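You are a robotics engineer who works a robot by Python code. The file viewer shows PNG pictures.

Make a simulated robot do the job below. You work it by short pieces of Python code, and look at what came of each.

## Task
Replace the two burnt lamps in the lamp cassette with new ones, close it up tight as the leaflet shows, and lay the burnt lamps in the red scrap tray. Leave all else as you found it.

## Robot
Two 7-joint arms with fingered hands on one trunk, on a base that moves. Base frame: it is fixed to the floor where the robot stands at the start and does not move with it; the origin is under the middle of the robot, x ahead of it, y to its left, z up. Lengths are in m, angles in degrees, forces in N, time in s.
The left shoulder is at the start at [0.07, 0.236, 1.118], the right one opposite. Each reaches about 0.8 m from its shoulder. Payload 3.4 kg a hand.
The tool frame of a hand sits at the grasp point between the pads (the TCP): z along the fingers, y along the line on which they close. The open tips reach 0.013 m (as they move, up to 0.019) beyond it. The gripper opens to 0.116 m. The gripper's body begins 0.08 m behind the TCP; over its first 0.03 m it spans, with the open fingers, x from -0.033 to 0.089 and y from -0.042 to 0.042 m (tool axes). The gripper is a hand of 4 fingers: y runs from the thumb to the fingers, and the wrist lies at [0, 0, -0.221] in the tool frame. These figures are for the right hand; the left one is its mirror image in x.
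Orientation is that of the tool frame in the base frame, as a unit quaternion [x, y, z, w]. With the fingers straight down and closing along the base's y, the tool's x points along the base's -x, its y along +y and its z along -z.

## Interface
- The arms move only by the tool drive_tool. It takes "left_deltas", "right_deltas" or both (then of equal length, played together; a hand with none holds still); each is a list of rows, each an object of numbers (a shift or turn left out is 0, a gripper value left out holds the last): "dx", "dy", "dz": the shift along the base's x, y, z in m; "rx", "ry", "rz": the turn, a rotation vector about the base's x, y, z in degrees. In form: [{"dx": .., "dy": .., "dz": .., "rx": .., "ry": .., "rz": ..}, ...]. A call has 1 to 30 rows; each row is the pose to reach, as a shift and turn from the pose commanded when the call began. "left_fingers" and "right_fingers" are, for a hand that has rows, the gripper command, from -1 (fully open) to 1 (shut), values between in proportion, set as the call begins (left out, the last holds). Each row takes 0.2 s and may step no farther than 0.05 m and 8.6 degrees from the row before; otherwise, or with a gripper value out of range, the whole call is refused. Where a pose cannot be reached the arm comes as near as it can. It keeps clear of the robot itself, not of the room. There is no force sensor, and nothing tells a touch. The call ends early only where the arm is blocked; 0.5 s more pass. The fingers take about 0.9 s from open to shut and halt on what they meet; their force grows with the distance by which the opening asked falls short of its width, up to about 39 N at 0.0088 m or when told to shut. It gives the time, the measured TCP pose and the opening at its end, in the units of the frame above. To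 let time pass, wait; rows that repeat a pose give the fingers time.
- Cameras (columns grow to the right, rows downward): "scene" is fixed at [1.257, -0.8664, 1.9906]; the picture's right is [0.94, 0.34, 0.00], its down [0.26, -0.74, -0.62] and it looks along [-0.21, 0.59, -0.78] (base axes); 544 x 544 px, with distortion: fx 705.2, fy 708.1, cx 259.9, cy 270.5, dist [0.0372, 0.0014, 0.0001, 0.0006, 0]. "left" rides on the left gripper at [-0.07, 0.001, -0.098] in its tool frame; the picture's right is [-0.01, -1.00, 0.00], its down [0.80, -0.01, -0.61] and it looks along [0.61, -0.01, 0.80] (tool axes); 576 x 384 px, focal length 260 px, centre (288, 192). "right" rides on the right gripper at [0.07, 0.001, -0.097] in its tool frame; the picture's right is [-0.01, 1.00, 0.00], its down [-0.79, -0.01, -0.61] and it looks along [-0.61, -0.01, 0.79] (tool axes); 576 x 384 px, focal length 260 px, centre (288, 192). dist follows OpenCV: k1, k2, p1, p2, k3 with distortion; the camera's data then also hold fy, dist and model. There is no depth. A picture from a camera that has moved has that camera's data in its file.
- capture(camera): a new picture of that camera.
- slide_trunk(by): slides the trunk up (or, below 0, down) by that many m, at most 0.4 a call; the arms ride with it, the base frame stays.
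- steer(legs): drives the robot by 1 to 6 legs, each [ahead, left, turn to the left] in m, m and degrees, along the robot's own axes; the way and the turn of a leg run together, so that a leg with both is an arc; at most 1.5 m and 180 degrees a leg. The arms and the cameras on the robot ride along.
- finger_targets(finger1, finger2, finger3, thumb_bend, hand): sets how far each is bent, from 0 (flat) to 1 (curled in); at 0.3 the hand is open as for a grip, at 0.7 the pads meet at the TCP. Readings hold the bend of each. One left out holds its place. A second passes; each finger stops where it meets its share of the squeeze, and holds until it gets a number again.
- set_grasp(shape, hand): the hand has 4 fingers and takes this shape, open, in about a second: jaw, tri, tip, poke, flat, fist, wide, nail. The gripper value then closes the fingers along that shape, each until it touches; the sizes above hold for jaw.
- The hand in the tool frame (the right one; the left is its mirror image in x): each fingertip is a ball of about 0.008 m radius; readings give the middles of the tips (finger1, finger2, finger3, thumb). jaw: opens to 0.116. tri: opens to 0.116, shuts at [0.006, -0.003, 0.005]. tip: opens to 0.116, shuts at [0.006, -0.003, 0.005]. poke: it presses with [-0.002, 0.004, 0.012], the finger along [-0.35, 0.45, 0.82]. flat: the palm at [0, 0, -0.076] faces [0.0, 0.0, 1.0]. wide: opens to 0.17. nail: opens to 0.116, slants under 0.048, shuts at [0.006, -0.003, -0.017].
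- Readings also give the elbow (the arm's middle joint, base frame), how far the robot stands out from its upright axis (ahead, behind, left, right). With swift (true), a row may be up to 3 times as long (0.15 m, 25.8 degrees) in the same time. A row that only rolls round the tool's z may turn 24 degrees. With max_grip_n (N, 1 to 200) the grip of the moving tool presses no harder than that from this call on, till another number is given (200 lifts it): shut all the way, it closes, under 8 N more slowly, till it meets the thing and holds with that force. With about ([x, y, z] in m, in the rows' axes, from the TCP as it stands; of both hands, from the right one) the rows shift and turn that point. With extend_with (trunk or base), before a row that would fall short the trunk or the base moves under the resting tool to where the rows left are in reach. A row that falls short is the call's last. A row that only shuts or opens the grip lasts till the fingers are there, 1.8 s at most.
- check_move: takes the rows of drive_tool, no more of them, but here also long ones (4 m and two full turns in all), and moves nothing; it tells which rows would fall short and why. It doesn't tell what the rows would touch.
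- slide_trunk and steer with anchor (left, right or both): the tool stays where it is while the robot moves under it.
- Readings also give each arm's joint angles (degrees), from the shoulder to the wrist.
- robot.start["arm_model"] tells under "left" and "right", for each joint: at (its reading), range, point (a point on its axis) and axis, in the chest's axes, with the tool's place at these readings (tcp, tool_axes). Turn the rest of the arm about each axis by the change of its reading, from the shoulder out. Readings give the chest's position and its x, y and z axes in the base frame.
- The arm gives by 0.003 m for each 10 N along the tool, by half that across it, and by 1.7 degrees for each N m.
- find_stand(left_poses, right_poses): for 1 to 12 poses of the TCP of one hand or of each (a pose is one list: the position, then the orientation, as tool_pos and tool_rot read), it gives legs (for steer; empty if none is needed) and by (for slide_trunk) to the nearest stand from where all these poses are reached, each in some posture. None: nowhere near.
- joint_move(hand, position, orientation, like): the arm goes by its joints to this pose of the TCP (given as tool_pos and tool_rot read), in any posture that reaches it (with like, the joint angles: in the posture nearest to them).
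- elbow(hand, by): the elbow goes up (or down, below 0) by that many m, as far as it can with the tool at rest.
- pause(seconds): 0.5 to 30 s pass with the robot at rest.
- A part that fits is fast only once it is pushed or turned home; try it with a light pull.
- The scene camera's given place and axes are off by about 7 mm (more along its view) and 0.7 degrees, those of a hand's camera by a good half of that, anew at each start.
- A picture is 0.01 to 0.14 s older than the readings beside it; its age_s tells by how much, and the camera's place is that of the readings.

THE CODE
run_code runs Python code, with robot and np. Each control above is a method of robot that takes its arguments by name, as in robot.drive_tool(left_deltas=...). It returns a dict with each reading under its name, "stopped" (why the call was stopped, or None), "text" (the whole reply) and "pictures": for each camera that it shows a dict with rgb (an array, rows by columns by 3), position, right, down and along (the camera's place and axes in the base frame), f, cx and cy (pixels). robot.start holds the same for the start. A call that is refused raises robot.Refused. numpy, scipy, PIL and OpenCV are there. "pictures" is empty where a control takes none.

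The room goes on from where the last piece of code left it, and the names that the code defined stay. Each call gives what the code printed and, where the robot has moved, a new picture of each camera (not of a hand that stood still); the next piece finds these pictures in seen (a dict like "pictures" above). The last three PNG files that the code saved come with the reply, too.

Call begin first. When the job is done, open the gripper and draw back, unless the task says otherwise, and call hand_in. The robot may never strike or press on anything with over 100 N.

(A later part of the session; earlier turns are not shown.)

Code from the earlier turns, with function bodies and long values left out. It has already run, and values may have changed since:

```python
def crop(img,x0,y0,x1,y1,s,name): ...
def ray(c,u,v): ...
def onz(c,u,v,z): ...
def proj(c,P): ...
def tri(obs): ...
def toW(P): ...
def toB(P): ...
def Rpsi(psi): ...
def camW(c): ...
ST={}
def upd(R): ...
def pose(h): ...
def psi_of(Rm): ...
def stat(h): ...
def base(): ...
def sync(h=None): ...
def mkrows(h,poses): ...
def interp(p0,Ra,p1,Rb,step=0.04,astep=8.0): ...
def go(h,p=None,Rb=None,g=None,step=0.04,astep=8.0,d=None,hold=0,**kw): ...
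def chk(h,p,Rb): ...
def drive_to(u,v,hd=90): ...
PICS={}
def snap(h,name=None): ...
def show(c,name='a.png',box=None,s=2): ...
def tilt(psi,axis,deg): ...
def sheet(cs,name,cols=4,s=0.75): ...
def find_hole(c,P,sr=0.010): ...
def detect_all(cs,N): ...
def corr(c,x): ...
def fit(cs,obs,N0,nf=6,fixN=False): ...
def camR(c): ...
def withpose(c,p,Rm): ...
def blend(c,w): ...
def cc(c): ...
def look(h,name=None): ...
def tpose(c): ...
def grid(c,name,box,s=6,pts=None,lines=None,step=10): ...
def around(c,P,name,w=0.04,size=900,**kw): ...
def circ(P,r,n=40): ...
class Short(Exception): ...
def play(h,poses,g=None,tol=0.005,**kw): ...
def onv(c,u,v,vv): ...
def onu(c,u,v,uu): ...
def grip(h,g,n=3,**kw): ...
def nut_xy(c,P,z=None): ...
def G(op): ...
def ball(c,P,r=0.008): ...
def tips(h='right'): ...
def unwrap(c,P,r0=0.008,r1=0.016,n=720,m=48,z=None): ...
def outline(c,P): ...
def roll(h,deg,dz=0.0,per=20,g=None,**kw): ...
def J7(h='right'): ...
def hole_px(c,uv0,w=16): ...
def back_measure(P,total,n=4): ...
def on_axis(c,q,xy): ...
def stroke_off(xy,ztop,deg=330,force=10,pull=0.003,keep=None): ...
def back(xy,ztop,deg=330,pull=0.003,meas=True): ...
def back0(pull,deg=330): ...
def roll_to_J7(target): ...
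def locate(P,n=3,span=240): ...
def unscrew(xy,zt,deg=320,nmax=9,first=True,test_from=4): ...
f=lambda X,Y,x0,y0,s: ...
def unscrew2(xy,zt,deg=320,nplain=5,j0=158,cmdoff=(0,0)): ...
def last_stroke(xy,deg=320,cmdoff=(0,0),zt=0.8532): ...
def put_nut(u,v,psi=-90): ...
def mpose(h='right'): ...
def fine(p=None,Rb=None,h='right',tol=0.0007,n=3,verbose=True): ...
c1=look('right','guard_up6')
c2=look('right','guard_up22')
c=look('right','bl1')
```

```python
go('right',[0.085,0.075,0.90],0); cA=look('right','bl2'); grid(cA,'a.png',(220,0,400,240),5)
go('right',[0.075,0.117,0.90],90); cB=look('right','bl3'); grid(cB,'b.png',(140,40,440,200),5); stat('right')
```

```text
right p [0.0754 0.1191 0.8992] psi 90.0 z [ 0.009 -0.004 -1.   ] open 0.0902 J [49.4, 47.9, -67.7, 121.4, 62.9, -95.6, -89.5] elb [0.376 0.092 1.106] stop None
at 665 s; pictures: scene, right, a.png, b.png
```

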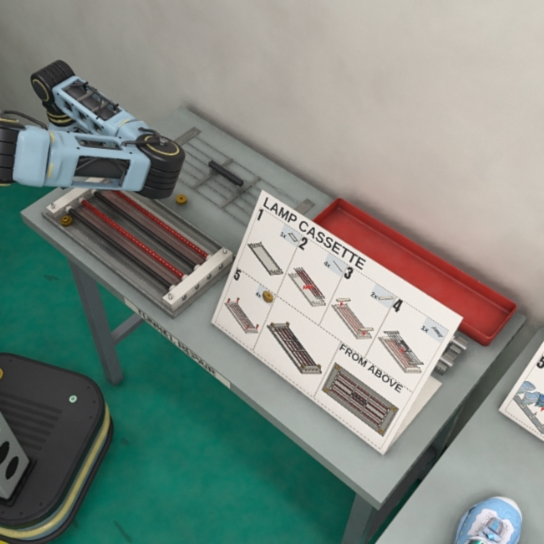

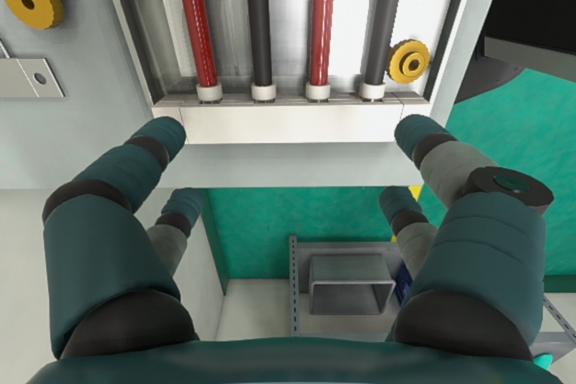

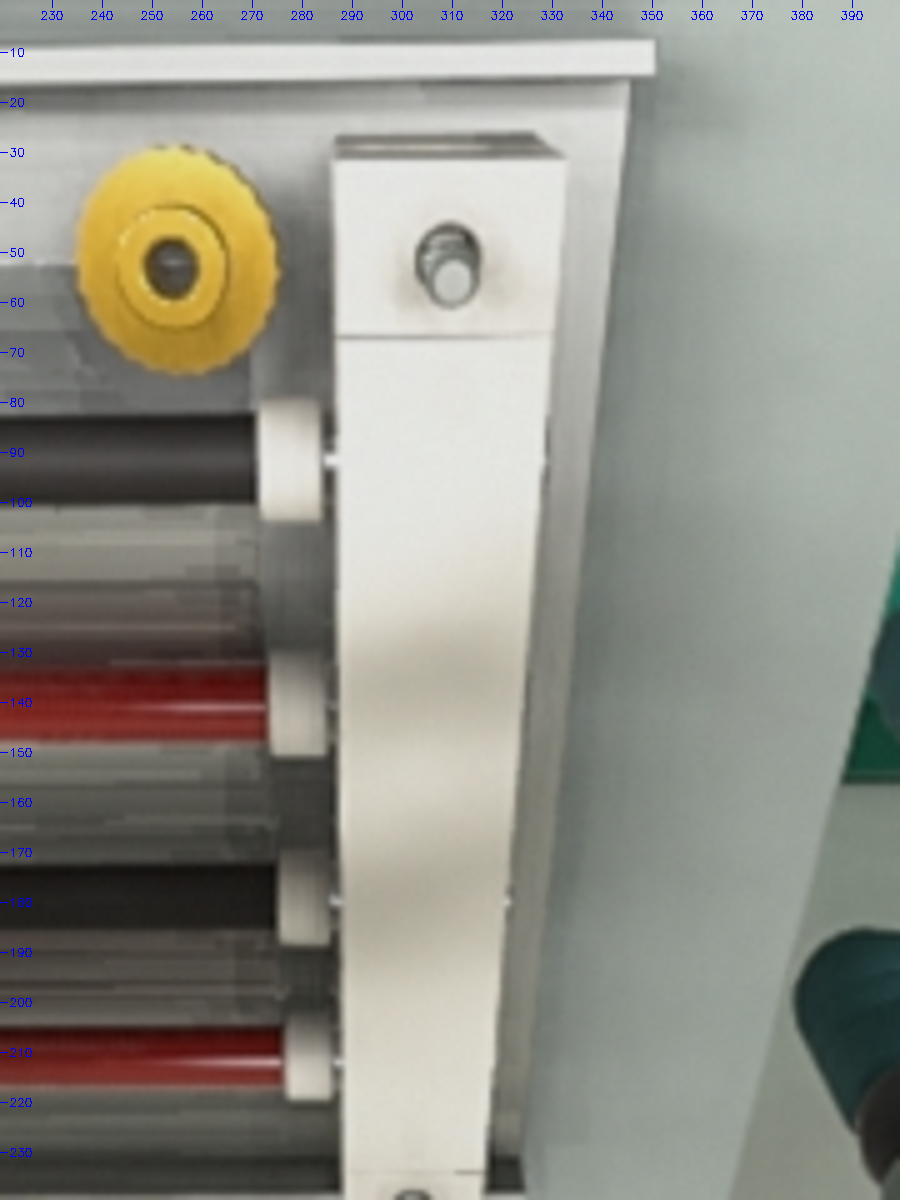

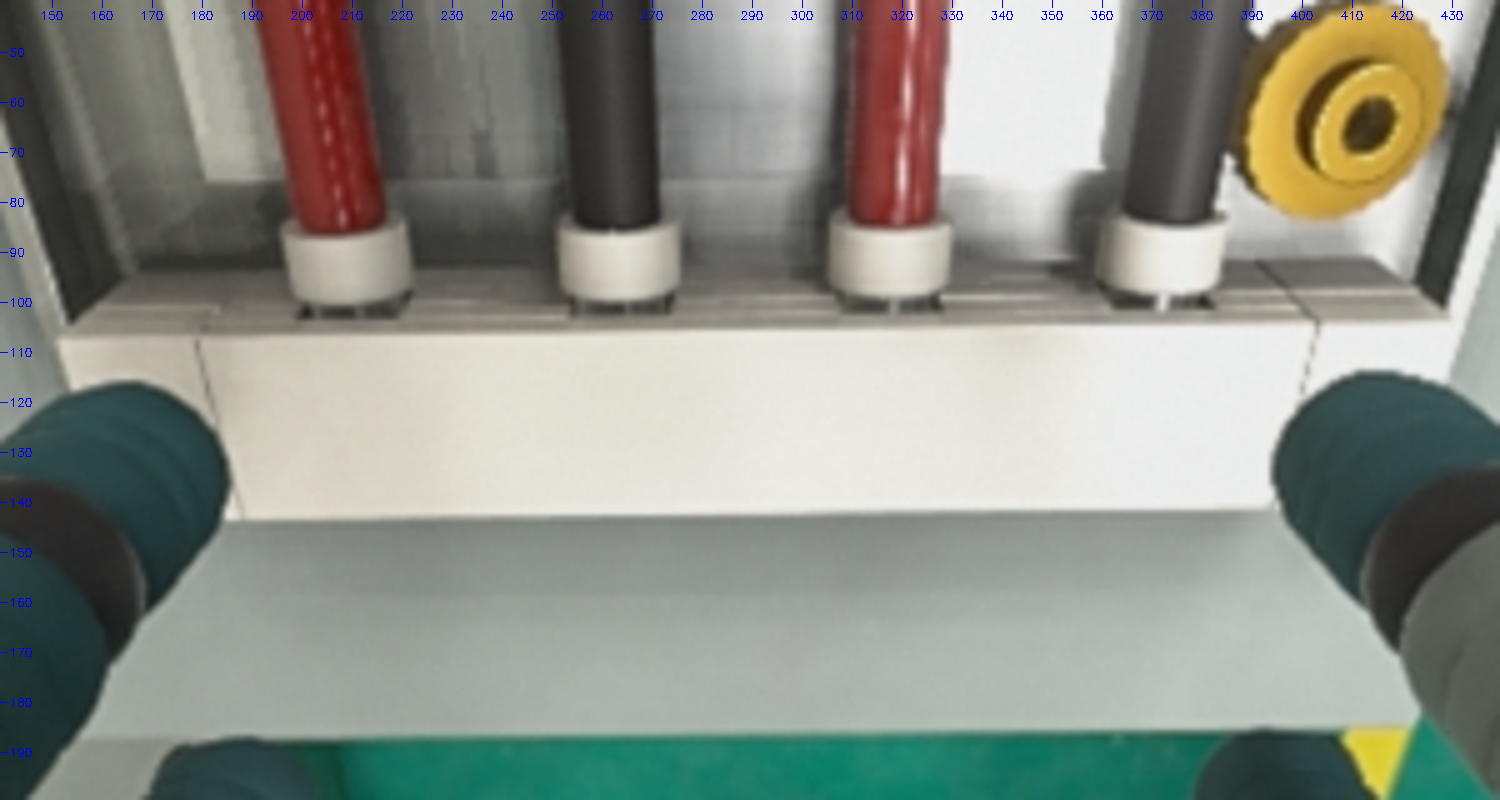

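```python
print('bar front inner corner',tri([(cA,286,31),(cB,429.5,103)]))
for z in (0.831,0.832): print([onz(cA,*p,z) for p in((286,31),(332.3,31),(309,51),(288,230),(317,230))],onz(cB,151,107.3,z),onz(cB,290,143,z))
for a_,b_ in ((91.3,371.8),(140,317.3),(179.3,263.2),(211,209)):
    print(tri([(cA,277.5+ (a_-91)*0.03,a_),(cB,b_,90.5)]))
print('collar',onz(cB,251,91,0.821),onz(cB,275.6,91,0.821),'tube',onz(cB,253,70,0.821),onz(cB,271.3,70,0.821))
print('collar u',onz(cA,271,91,0.827),onz(cA,283.5,91,0.827))
print('stud top',onz(cA,309.7,56,0.8435))
```

```text
bar front inner corner (array([0.0844, 0.0273, 0.8281]), [0.0002, 0.0002])
[array([0.0846, 0.027 , 0.831 ]), array([0.059 , 0.0272, 0.831 ]), array([0.0715, 0.0369, 0.831 ]), array([0.0851, 0.1833, 0.831 ]), array([0.0585, 0.1835, 0.831 ])] [0.0848 0.2066 0.831 ] [0.0585 0.1179 0.831 ]
[array([0.0846, 0.0269, 0.832 ]), array([0.0591, 0.0271, 0.832 ]), array([0.0716, 0.0368, 0.832 ]), array([0.0851, 0.1822, 0.832 ]), array([0.0586, 0.1825, 0.832 ])] [0.0852 0.206  0.832 ] [0.059  0.1179 0.832 ]
(array([0.0904, 0.0631, 0.8189]), [0.0005, 0.0005])
(array([0.0907, 0.0992, 0.8184]), [0.0005, 0.0005])
(array([0.0911, 0.1352, 0.8188]), [0.0002, 0.0002])
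(array([0.0913, 0.1711, 0.8185]), [0.0001, 0.0001])
collar [0.0913 0.1431 0.821 ] [0.0911 0.127  0.821 ] tube [0.1039 0.1406 0.821 ] [0.1038 0.1291 0.821 ]
collar u [0.0947 0.0602 0.827 ] [0.0867 0.0603 0.827 ]
stud top [0.0719 0.0373 0.8435]
at 665 s; pictures: none, as the robot has not moved
```

```python
go('right',[0.072,0.099,0.89],0,g=G(0.04)); go('right',[0.072,0.099,0.855],step=0.015); fine()
go('right',[0.072,0.099,0.832],step=0.005); c=fine(n=2); stat('right')
grid(c,'a.png',(0,0,576,384),2,step=40)
```

```text
fine 3 [ 0.1 -2.4 -0.2] 0.15
fine 2 [ 0.3  1.1 -0.3] 0.05
right p [0.0711 0.0987 0.8329] psi -0.0 z [ 0.002 -0.001 -1.   ] open 0.0391 J [33.6, 43.4, -63.1, 117.8, 48.9, -92.9, -2.9] elb [0.376 0.059 1.056] stop None
at 674 s; pictures: scene, right, a.png
```

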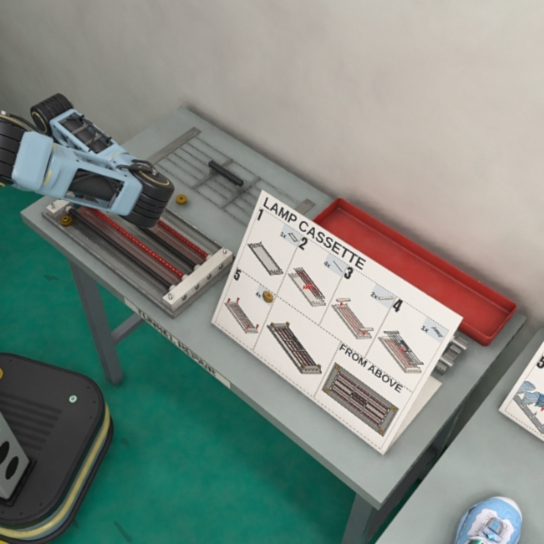

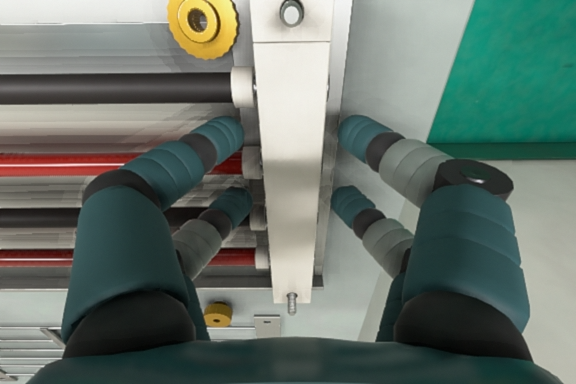

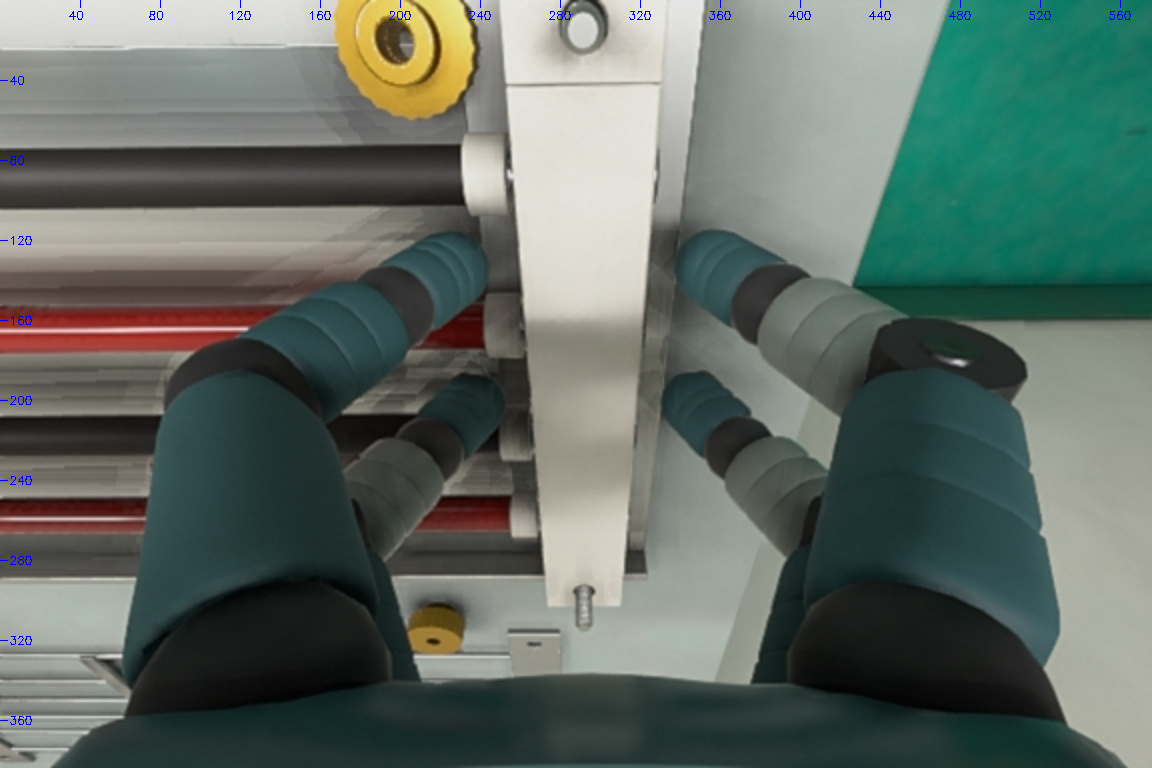

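```python
go('right',d=[0,0,-0.0008])
grip('right',1.0,n=4,max_grip_n=20); print(tips(),ST['right_opening'])
c=look('right','barL_ref'); print(tpose(c)[0],psi_of(tpose(c)[1]))
go('right',d=[0,0,0.008],step=0.002); c1=look('right','barL_up8'); print(tpose(c1)[0])
sheet([grid(k,None,(180,0,400,340),3) for k in (c,c1)],'a.png',2,1)
```

```text
[[19.4, 18.9, 4.4], [-18.3, 19.1, 4.3], [-18.5, -17.4, 3.2], [18.5, -16.6, 4.8]] 0.0226
[0.0726 0.0985 0.8316] -0.046767765628032976
[0.0731 0.0986 0.8383]
at 677 s; pictures: scene, right, a.png
```

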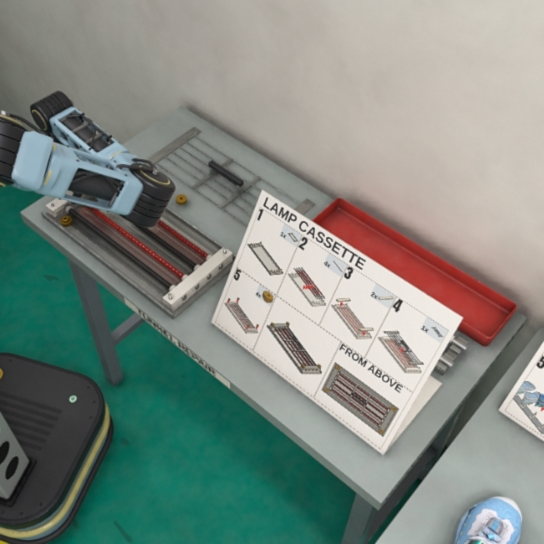

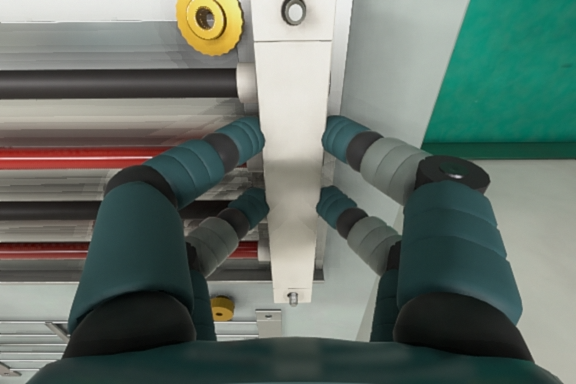

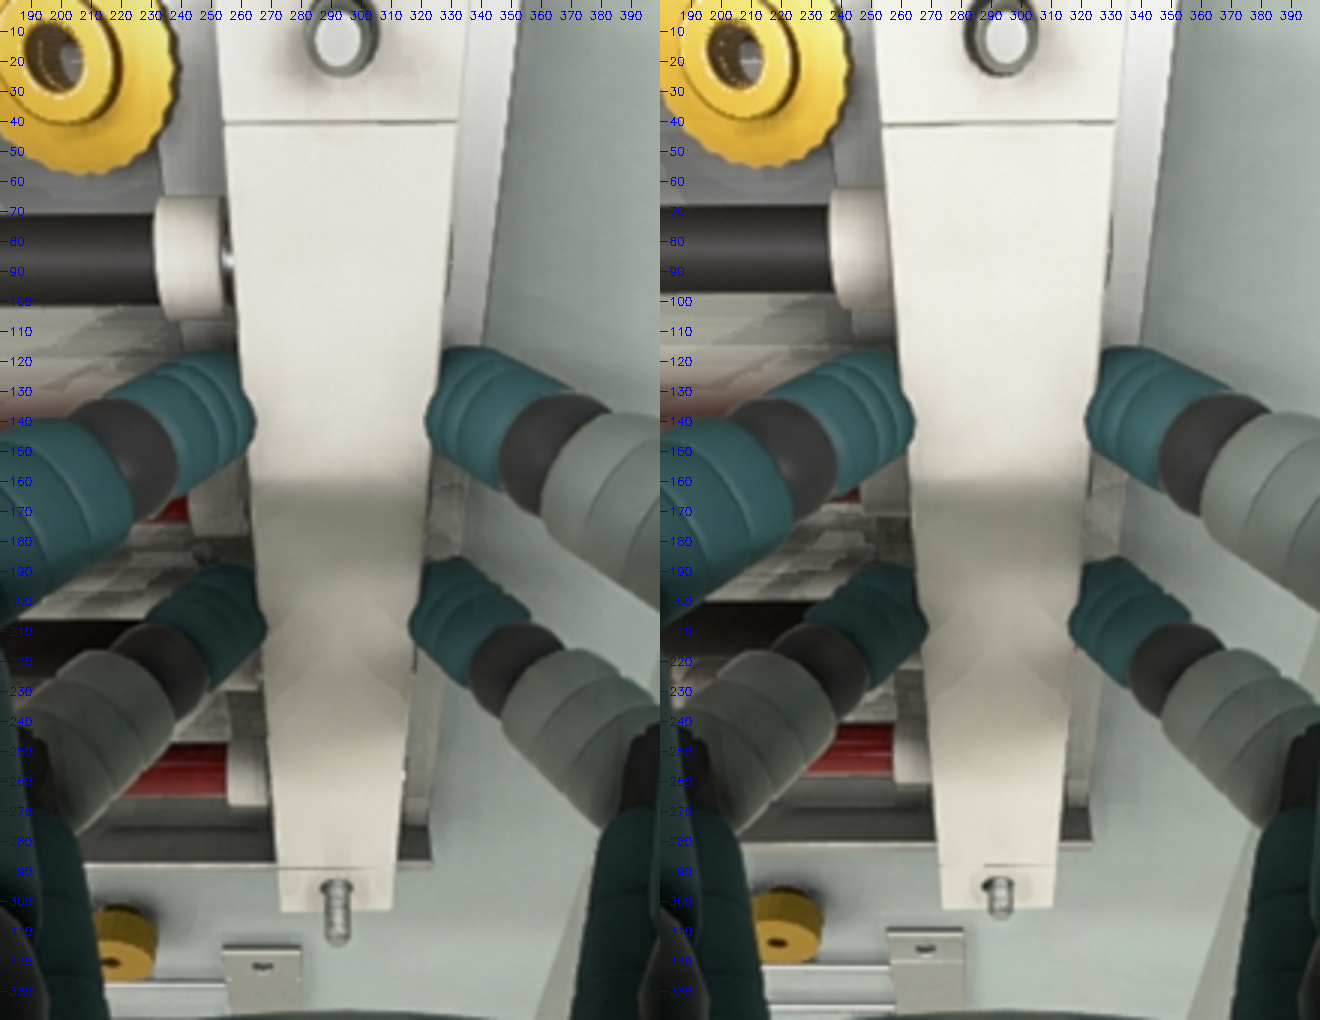

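```python
go('right',d=[0,0,0.024],step=0.002); c1=look('right','barL_up32')
go('right',d=[0,0,0.02],step=0.01)
go('right',[0.047,0.335,0.885],step=0.025); go('right',[0.047,0.335,0.825],step=0.015); c=fine(n=1); stat('right')
sheet([c1['rgb'],c['rgb']],'a.png',2,1.5)
```

```text
fine 1 [ 0.5 -0.4 -1. ] 0.03
right p [0.0465 0.3352 0.8259] psi -0.0 z [ 0.  0. -1.] open 0.0215 J [56.2, 21.2, -57.5, 51.8, 54.4, -83.9, -43.0] elb [0.251 0.112 1.097] stop None
at 686 s; pictures: scene, right, a.png
```

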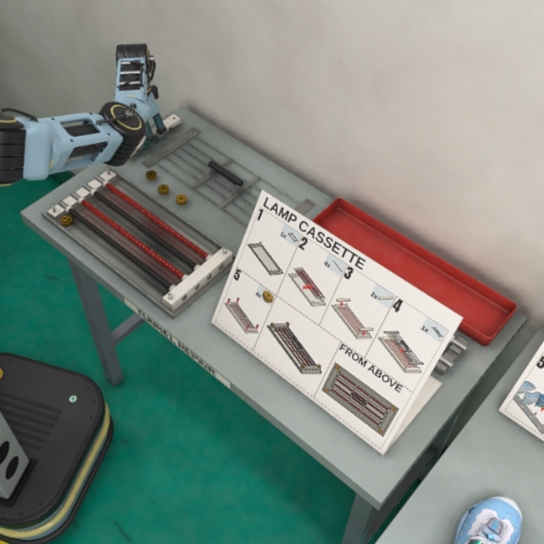

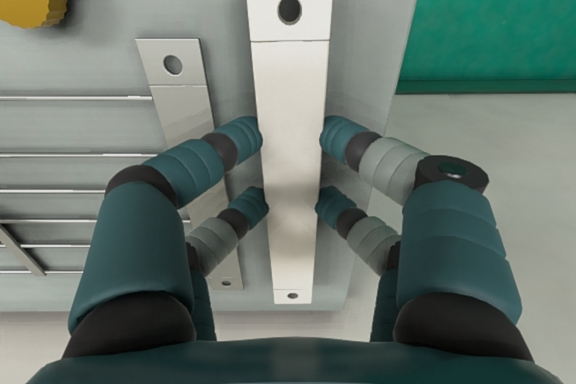

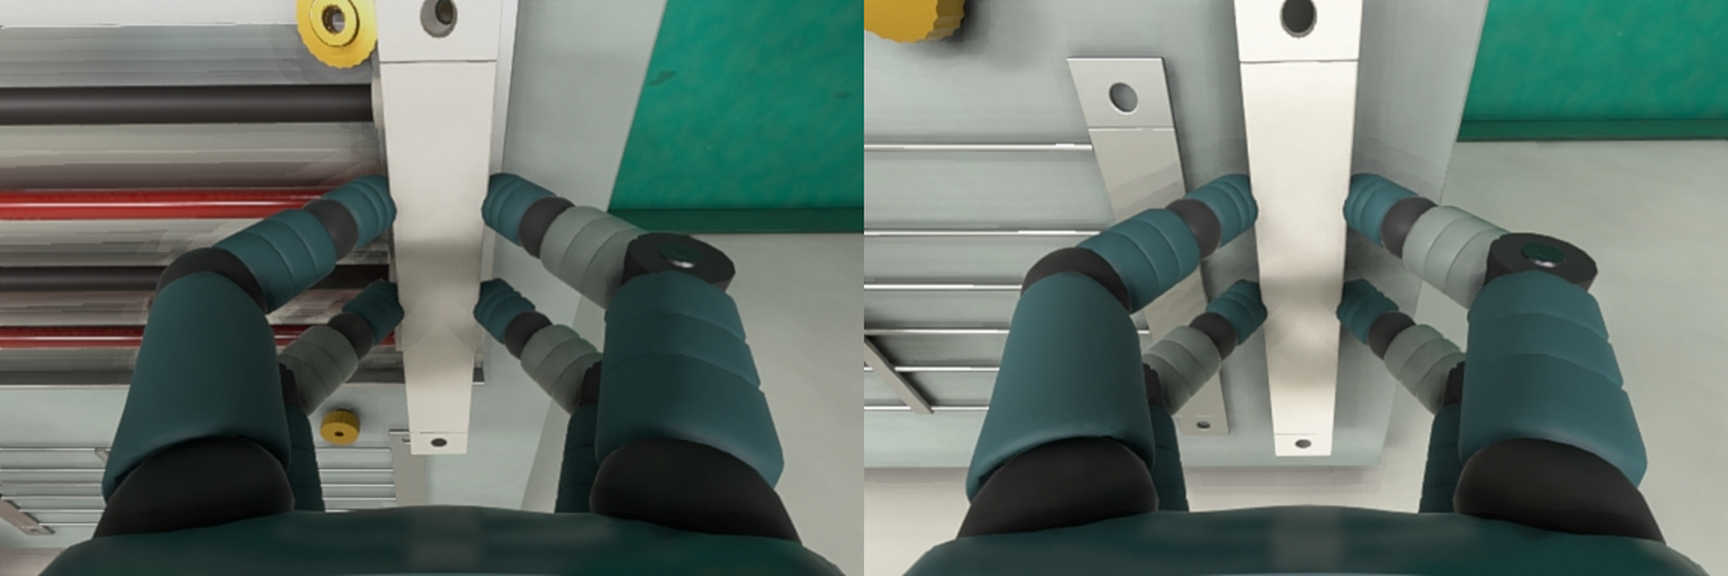

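```python
go('right',d=[0,0,-0.0135],step=0.003); c=look('right'); print(tpose(c)[0])
grip('right',G(0.038),n=3); c=look('right','barL_down'); print(tpose(c)[0],psi_of(tpose(c)[1]))
go('right',d=[0,0,0.03],step=0.008); go('right',d=[0,0,0.06]); c0=look('right')
go('right',[0.25,0.15,0.92]); go('right',[0.4417,0.099,0.89],0,g=G(0.04)); go('right',[0.4417,0.099,0.855],step=0.015); c=fine(n=2); stat('right')
BAR=lambda u,v,z:[[u-0.013,v-0.09,z],[u+0.013,v-0.09,z],[u+0.013,v+0.09,z],[u-0.013,v+0.09,z],[u-0.013,v-0.09,z]]
grid(c,'a.png',(0,0,576,384),2,step=40,lines=[BAR(0.4417,0.1168,0.831)]); show(c0,'b.png',s=1.5)
```

```text
[0.0472 0.3357 0.8136]
[0.0477 0.3355 0.8152] -0.05679125357903558
fine 2 [-0.6 -0.6 -1.5] 0.23
right p [0.4425 0.0992 0.8562] psi 0.0 z [ 0.004  0.002 -1.   ] open 0.0386 J [23.1, 117.9, -76.8, 124.5, 85.1, -34.4, -53.1] elb [ 0.524 -0.056  1.331] stop None
at 698 s; pictures: scene, right, a.png, b.png
```

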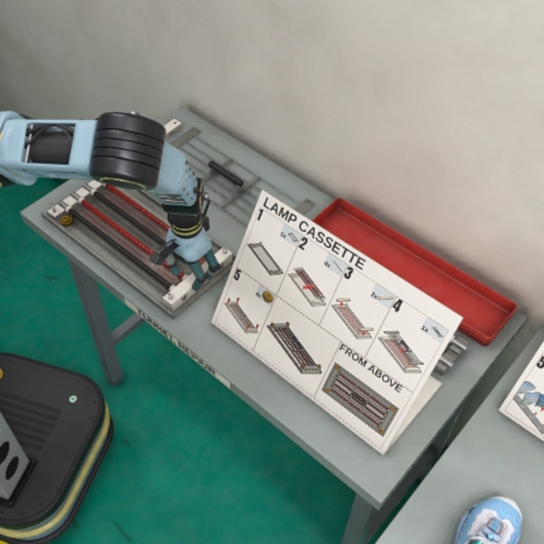

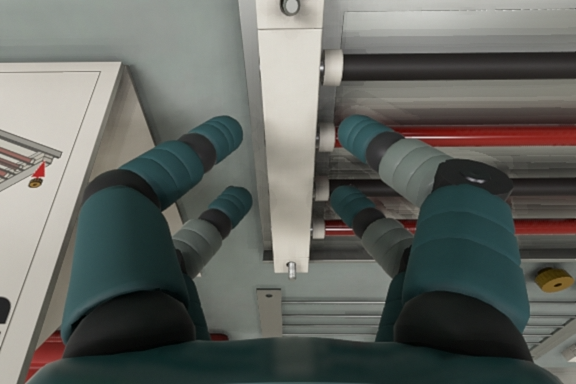

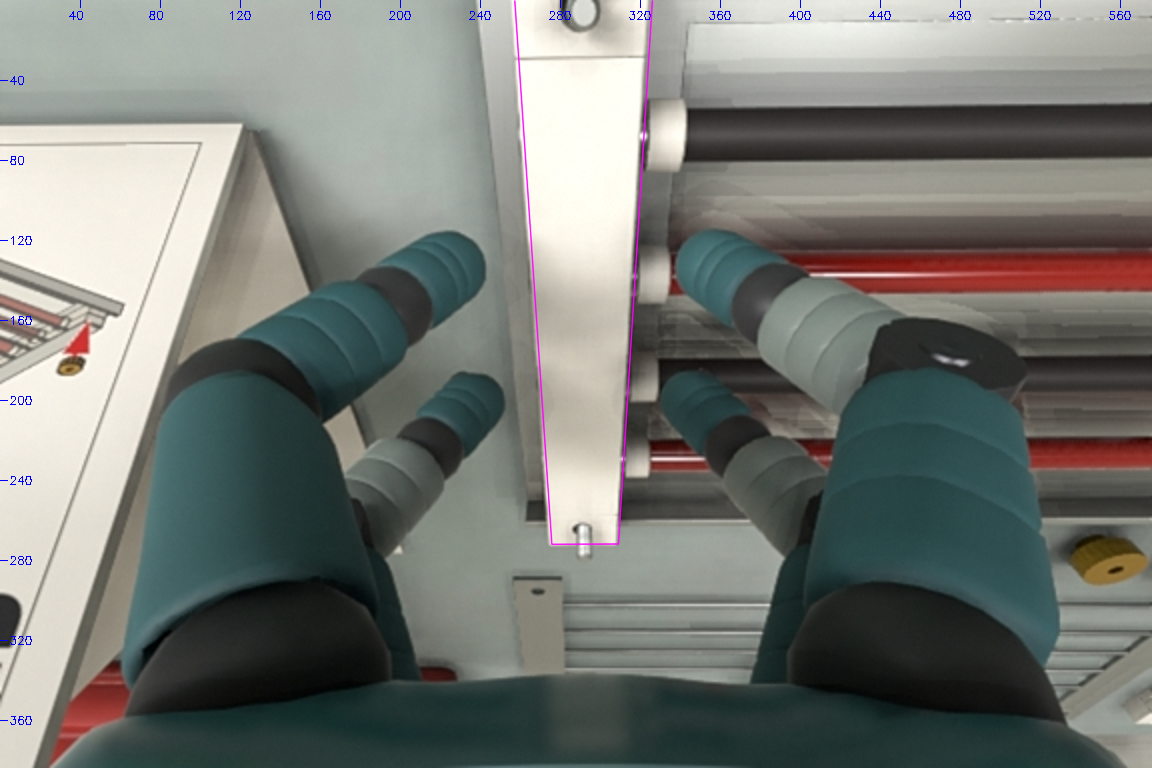

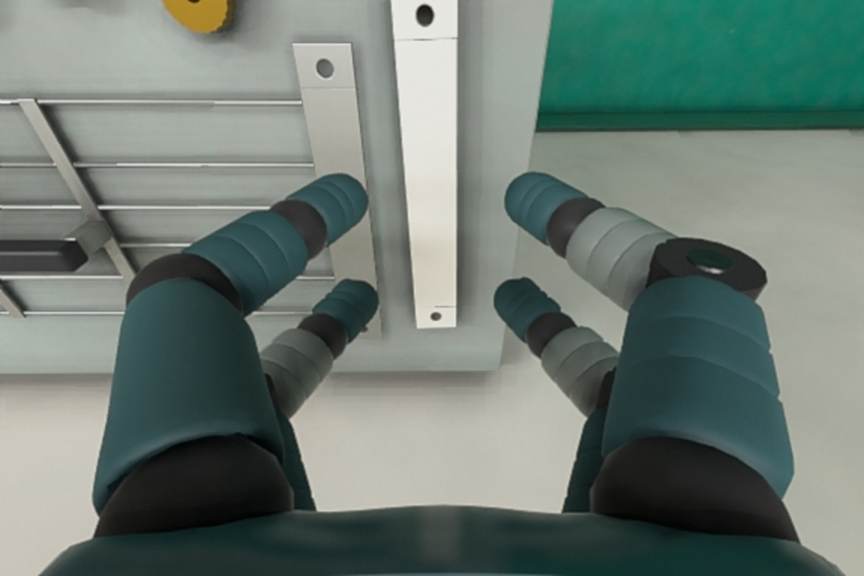

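```python
go('right',[0.4418,0.099,0.8318],step=0.005); c=fine(n=1)
grip('right',1.0,n=4,max_grip_n=20); print(tips(),ST['right_opening'])
c=look('right','barR_ref'); print(tpose(c)[0],psi_of(tpose(c)[1]))
go('right',d=[0,0,0.008],step=0.002); c1=look('right','barR_up8'); print(tpose(c1)[0])
go('right',d=[0,0,0.024],step=0.002); c2=look('right','barR_up32'); print(tpose(c2)[0])
sheet([grid(k,None,(200,0,390,340),3) for k in (c,c1,c2)],'a.png',3,1)
```

```text
fine 1 [ 1.2 -0.1 -0.3] 0.18
[[19.0, 18.3, 3.6], [-18.9, 16.8, 5.1], [-19.4, -17.8, 4.9], [18.9, -17.1, 4.0]] 0.0216
[0.441  0.0987 0.8315] -0.05065392744054975
[0.4412 0.0975 0.8394]
[0.4389 0.0981 0.8647]
at 707 s; pictures: scene, right, a.png
```

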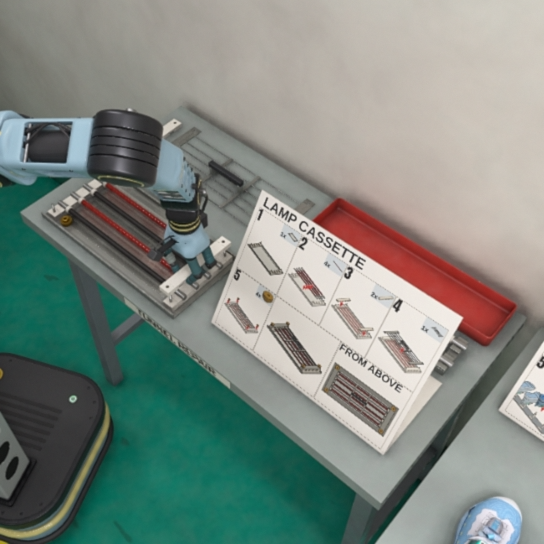

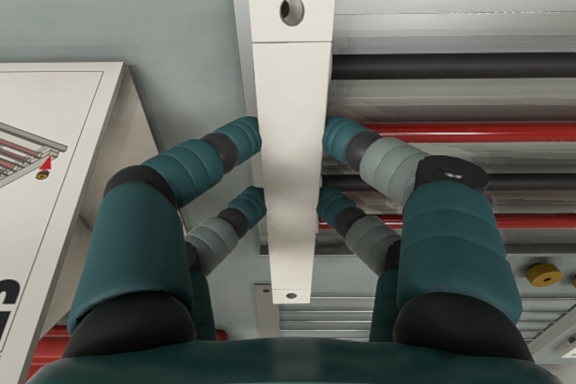

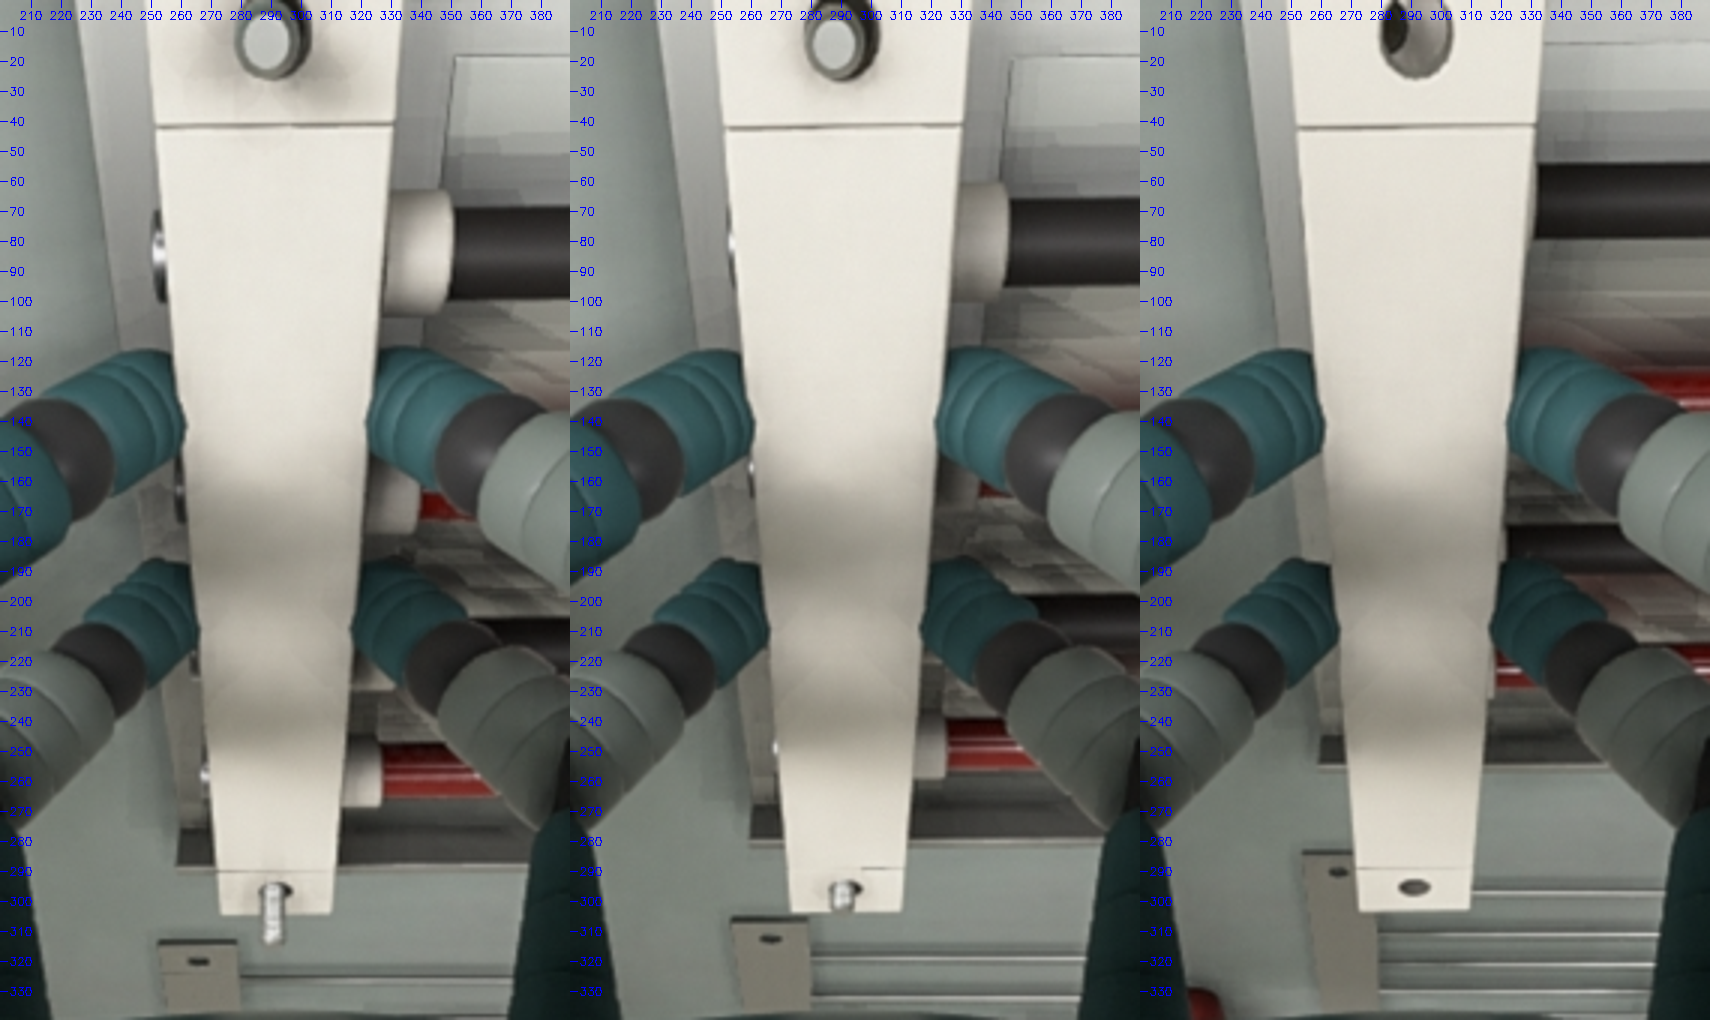

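```python
go('right',d=[0,0,0.025],step=0.012)
go('right',[0.33,0.13,0.89],step=0.025); go('right',[0.33,0.15,0.89],-90)
go('right',[0.344,0.264,0.885],step=0.025); go('right',[0.344,0.264,0.835],step=0.015); c=fine(n=2); stat('right')
show(c,'a.png')
```

```text
fine 2 [-1.  -0.4  0. ] 0.18
right p [0.3444 0.2644 0.8349] psi -90.0 z [ 0.002  0.002 -1.   ] open 0.0206 J [28.1, 79.7, -51.4, 95.7, 77.7, -68.4, 38.4] elb [0.494 0.025 1.175] stop None
at 716 s; pictures: scene, right, a.png
```

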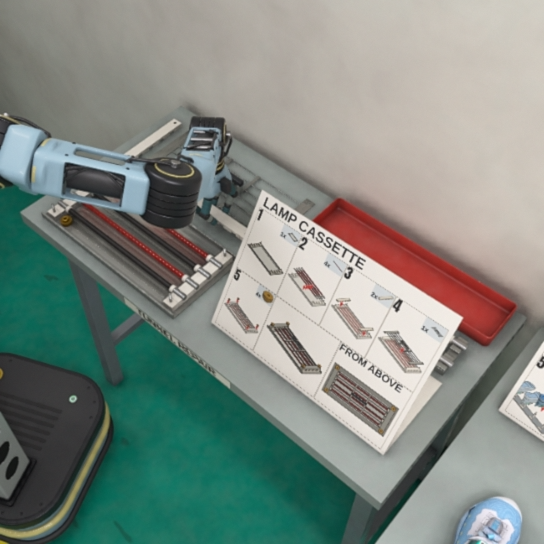

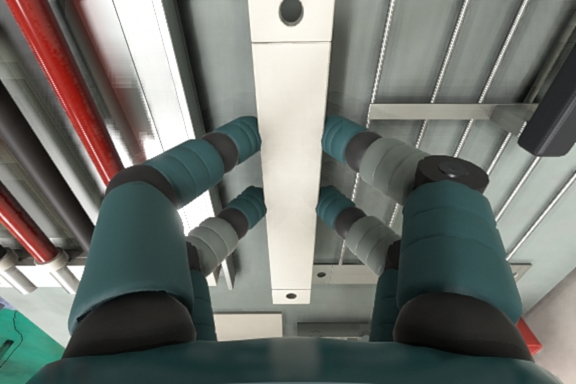

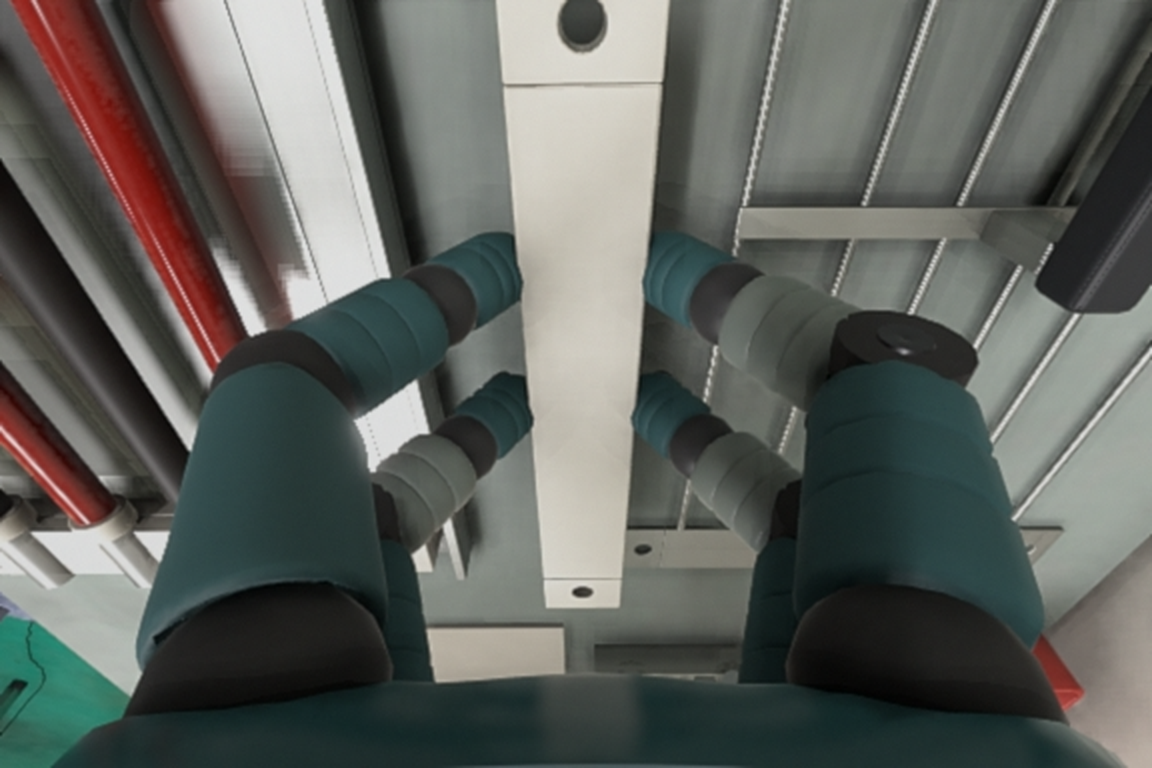

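```python
hh=onz(c,321,274.5,0.8027); print('guard hole',hh,'rail',onz(c,175,50,0.8005),onz(c,232,287,0.8145),'rod',onz(c,385,40,0.8025))
go('right',d=[0,-0.001,-0.0212],step=0.003); c=look('right'); print(tpose(c)[0])
grip('right',G(0.034),n=3); c=look('right','barR_down'); print(tpose(c)[0],psi_of(tpose(c)[1]))
go('right',d=[0,0,0.03],step=0.008); go('right',d=[0,0,0.06],g=G(0.11))
go('right',[0.36,0.117,0.92],-90); cA=look('right','seatR1'); grid(cA,'a.png',(170,110,420,270),6)
go('right',[0.425,0.08,0.89],0); cB=look('right','seatR2'); grid(cB,'b.png',(190,10,370,260),5)
```

```text
guard hole [0.4661 0.2895 0.8027] rail [0.2993 0.213  0.8005] [0.4647 0.2174 0.8145] rod [0.2961 0.3057 0.8025]
[0.3439 0.2639 0.8152]
[0.3437 0.2638 0.8155] -90.02894540198967
at 727 s; pictures: scene, right, a.png, b.png
```

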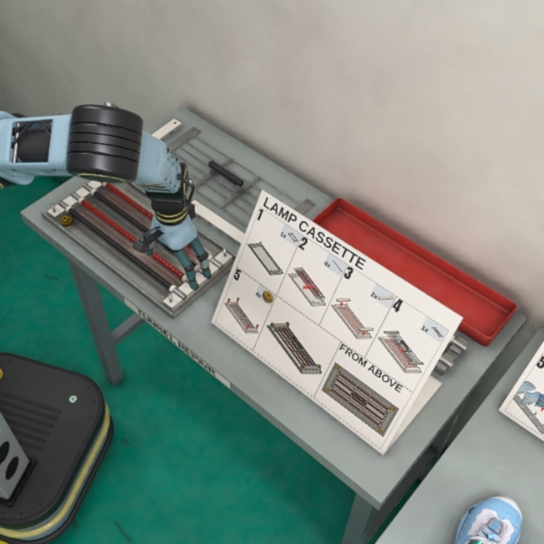

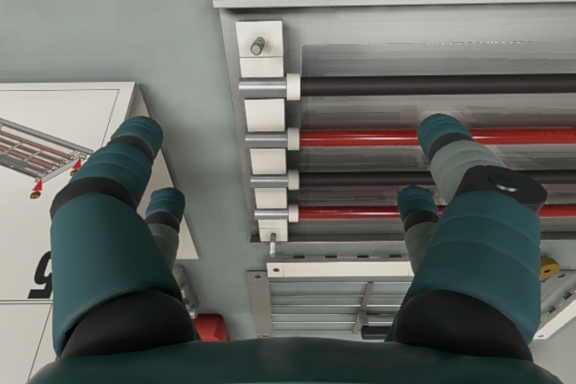

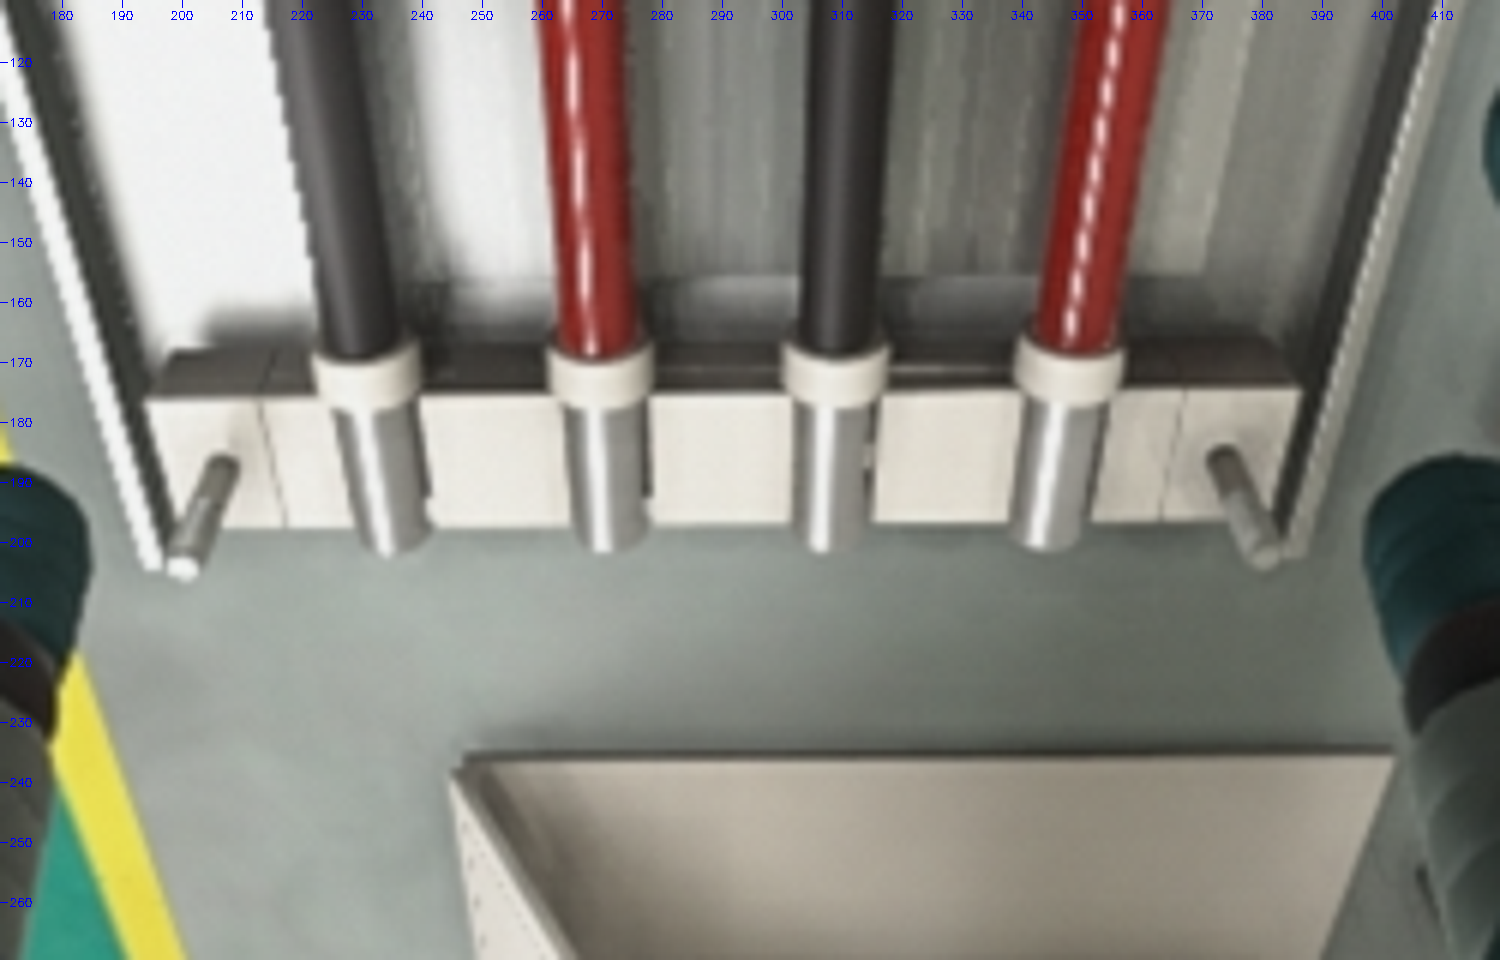

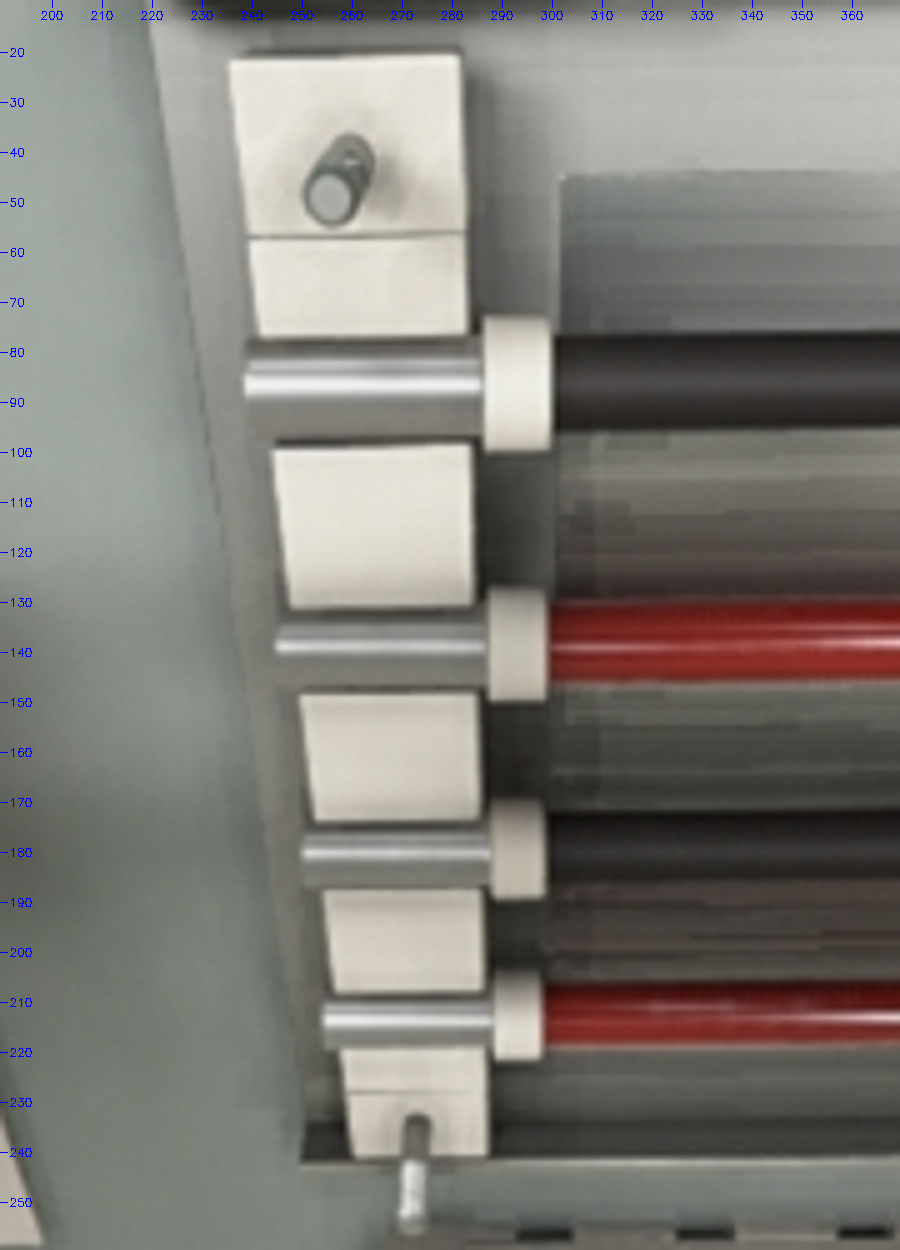

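```python
cR=PICS['barL_ref']
def in_tool_plane(c,u,v,x):
    p,Rm=tpose(c); o,d=ray(c,u,v); o=Rm.inv().apply(o-p); d=Rm.inv().apply(d); return o+d*(x-o[0])/d[0]
g_=PICS['guard_ref']
print('finger joints',in_tool_plane(g_,234,151,0.019),in_tool_plane(g_,351,150,0.019),in_tool_plane(g_,160,188,0.019))
go('right',[0.36,0.15,0.97],-90); go('right',[0.40,0.33,0.97],-90); stat('right')
c=look('right','rack1'); show(c,'a.png',s=2)
go('right',[0.44,0.34,1.0],tilt(-90,[0,1,0],-25)); stat('right')
c=look('right','rack2'); grid(c,'b.png',(100,0,500,340),3,step=20)
```

```text
finger joints [ 0.019  -0.0213 -0.0103] [ 0.019   0.0225 -0.0104] [ 0.019  -0.0402 -0.0332]
SHORT None err [ 0.0029 -0.0042 -0.0001] 0.16689798521517601
time_s: 731.1
left_tool_pos: [-0.0146, 0.0723, 1.0555]
left_tool_rot: [0.716, -0.698, 0.0, 0.001]
left_opening: 0.116
left_shape: jaw
left_bend: [0.3, 0.3, 0.3, 0.3]
left_fingertips: [[-0.019, 0.0667, 0.0042], [0.0192, 0.0663, 0.005], [0.0183, -0.0658, 0.0046], [-0.0191, -0.0657, 0.0054]]
left_joint angles: [94.6, 92.1, -85.9, 123.4, -85.4, 97.3, -58.4]
left_elbow: [-0.1426, -0.203, 1.2353]
right_tool_pos: [0.8964, 0.1666, 0.9699]
right_tool_rot: [0.193, 0.981, -0.001, -0.001]
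right_opening: 0.1
right p [0.4029 0.3258 0.9699] psi -90.0 z [-0.002 -0.002 -1.   ] open 0.1106 J [30.4, 76.9, -26.1, 82.2, 78.3, -93.4, 21.7] elb [0.49  0.033 1.181] stop None
Traceback (most recent call last):
  File "code61", line 7, in <module>
    go('right',[0.36,0.15,0.97],-90); go('right',[0.40,0.33,0.97],-90); stat('right')
                                      ~~^^^^^^^^^^^^^^^^^^^^^^^^^^^^^^
  File "code6", line 55, in go
    return play(h,ps,g,**kw)
  File "code15", line 12, in play
    print('SHORT',R['stopped'],'err',p-CMD[h][0],ea); print(R['text'][:500]); stat(h); sync(h); raise Short()
                                                                                                ^^^^^^^^^^^^^
Short
at 731 s; pictures: scene, right
```

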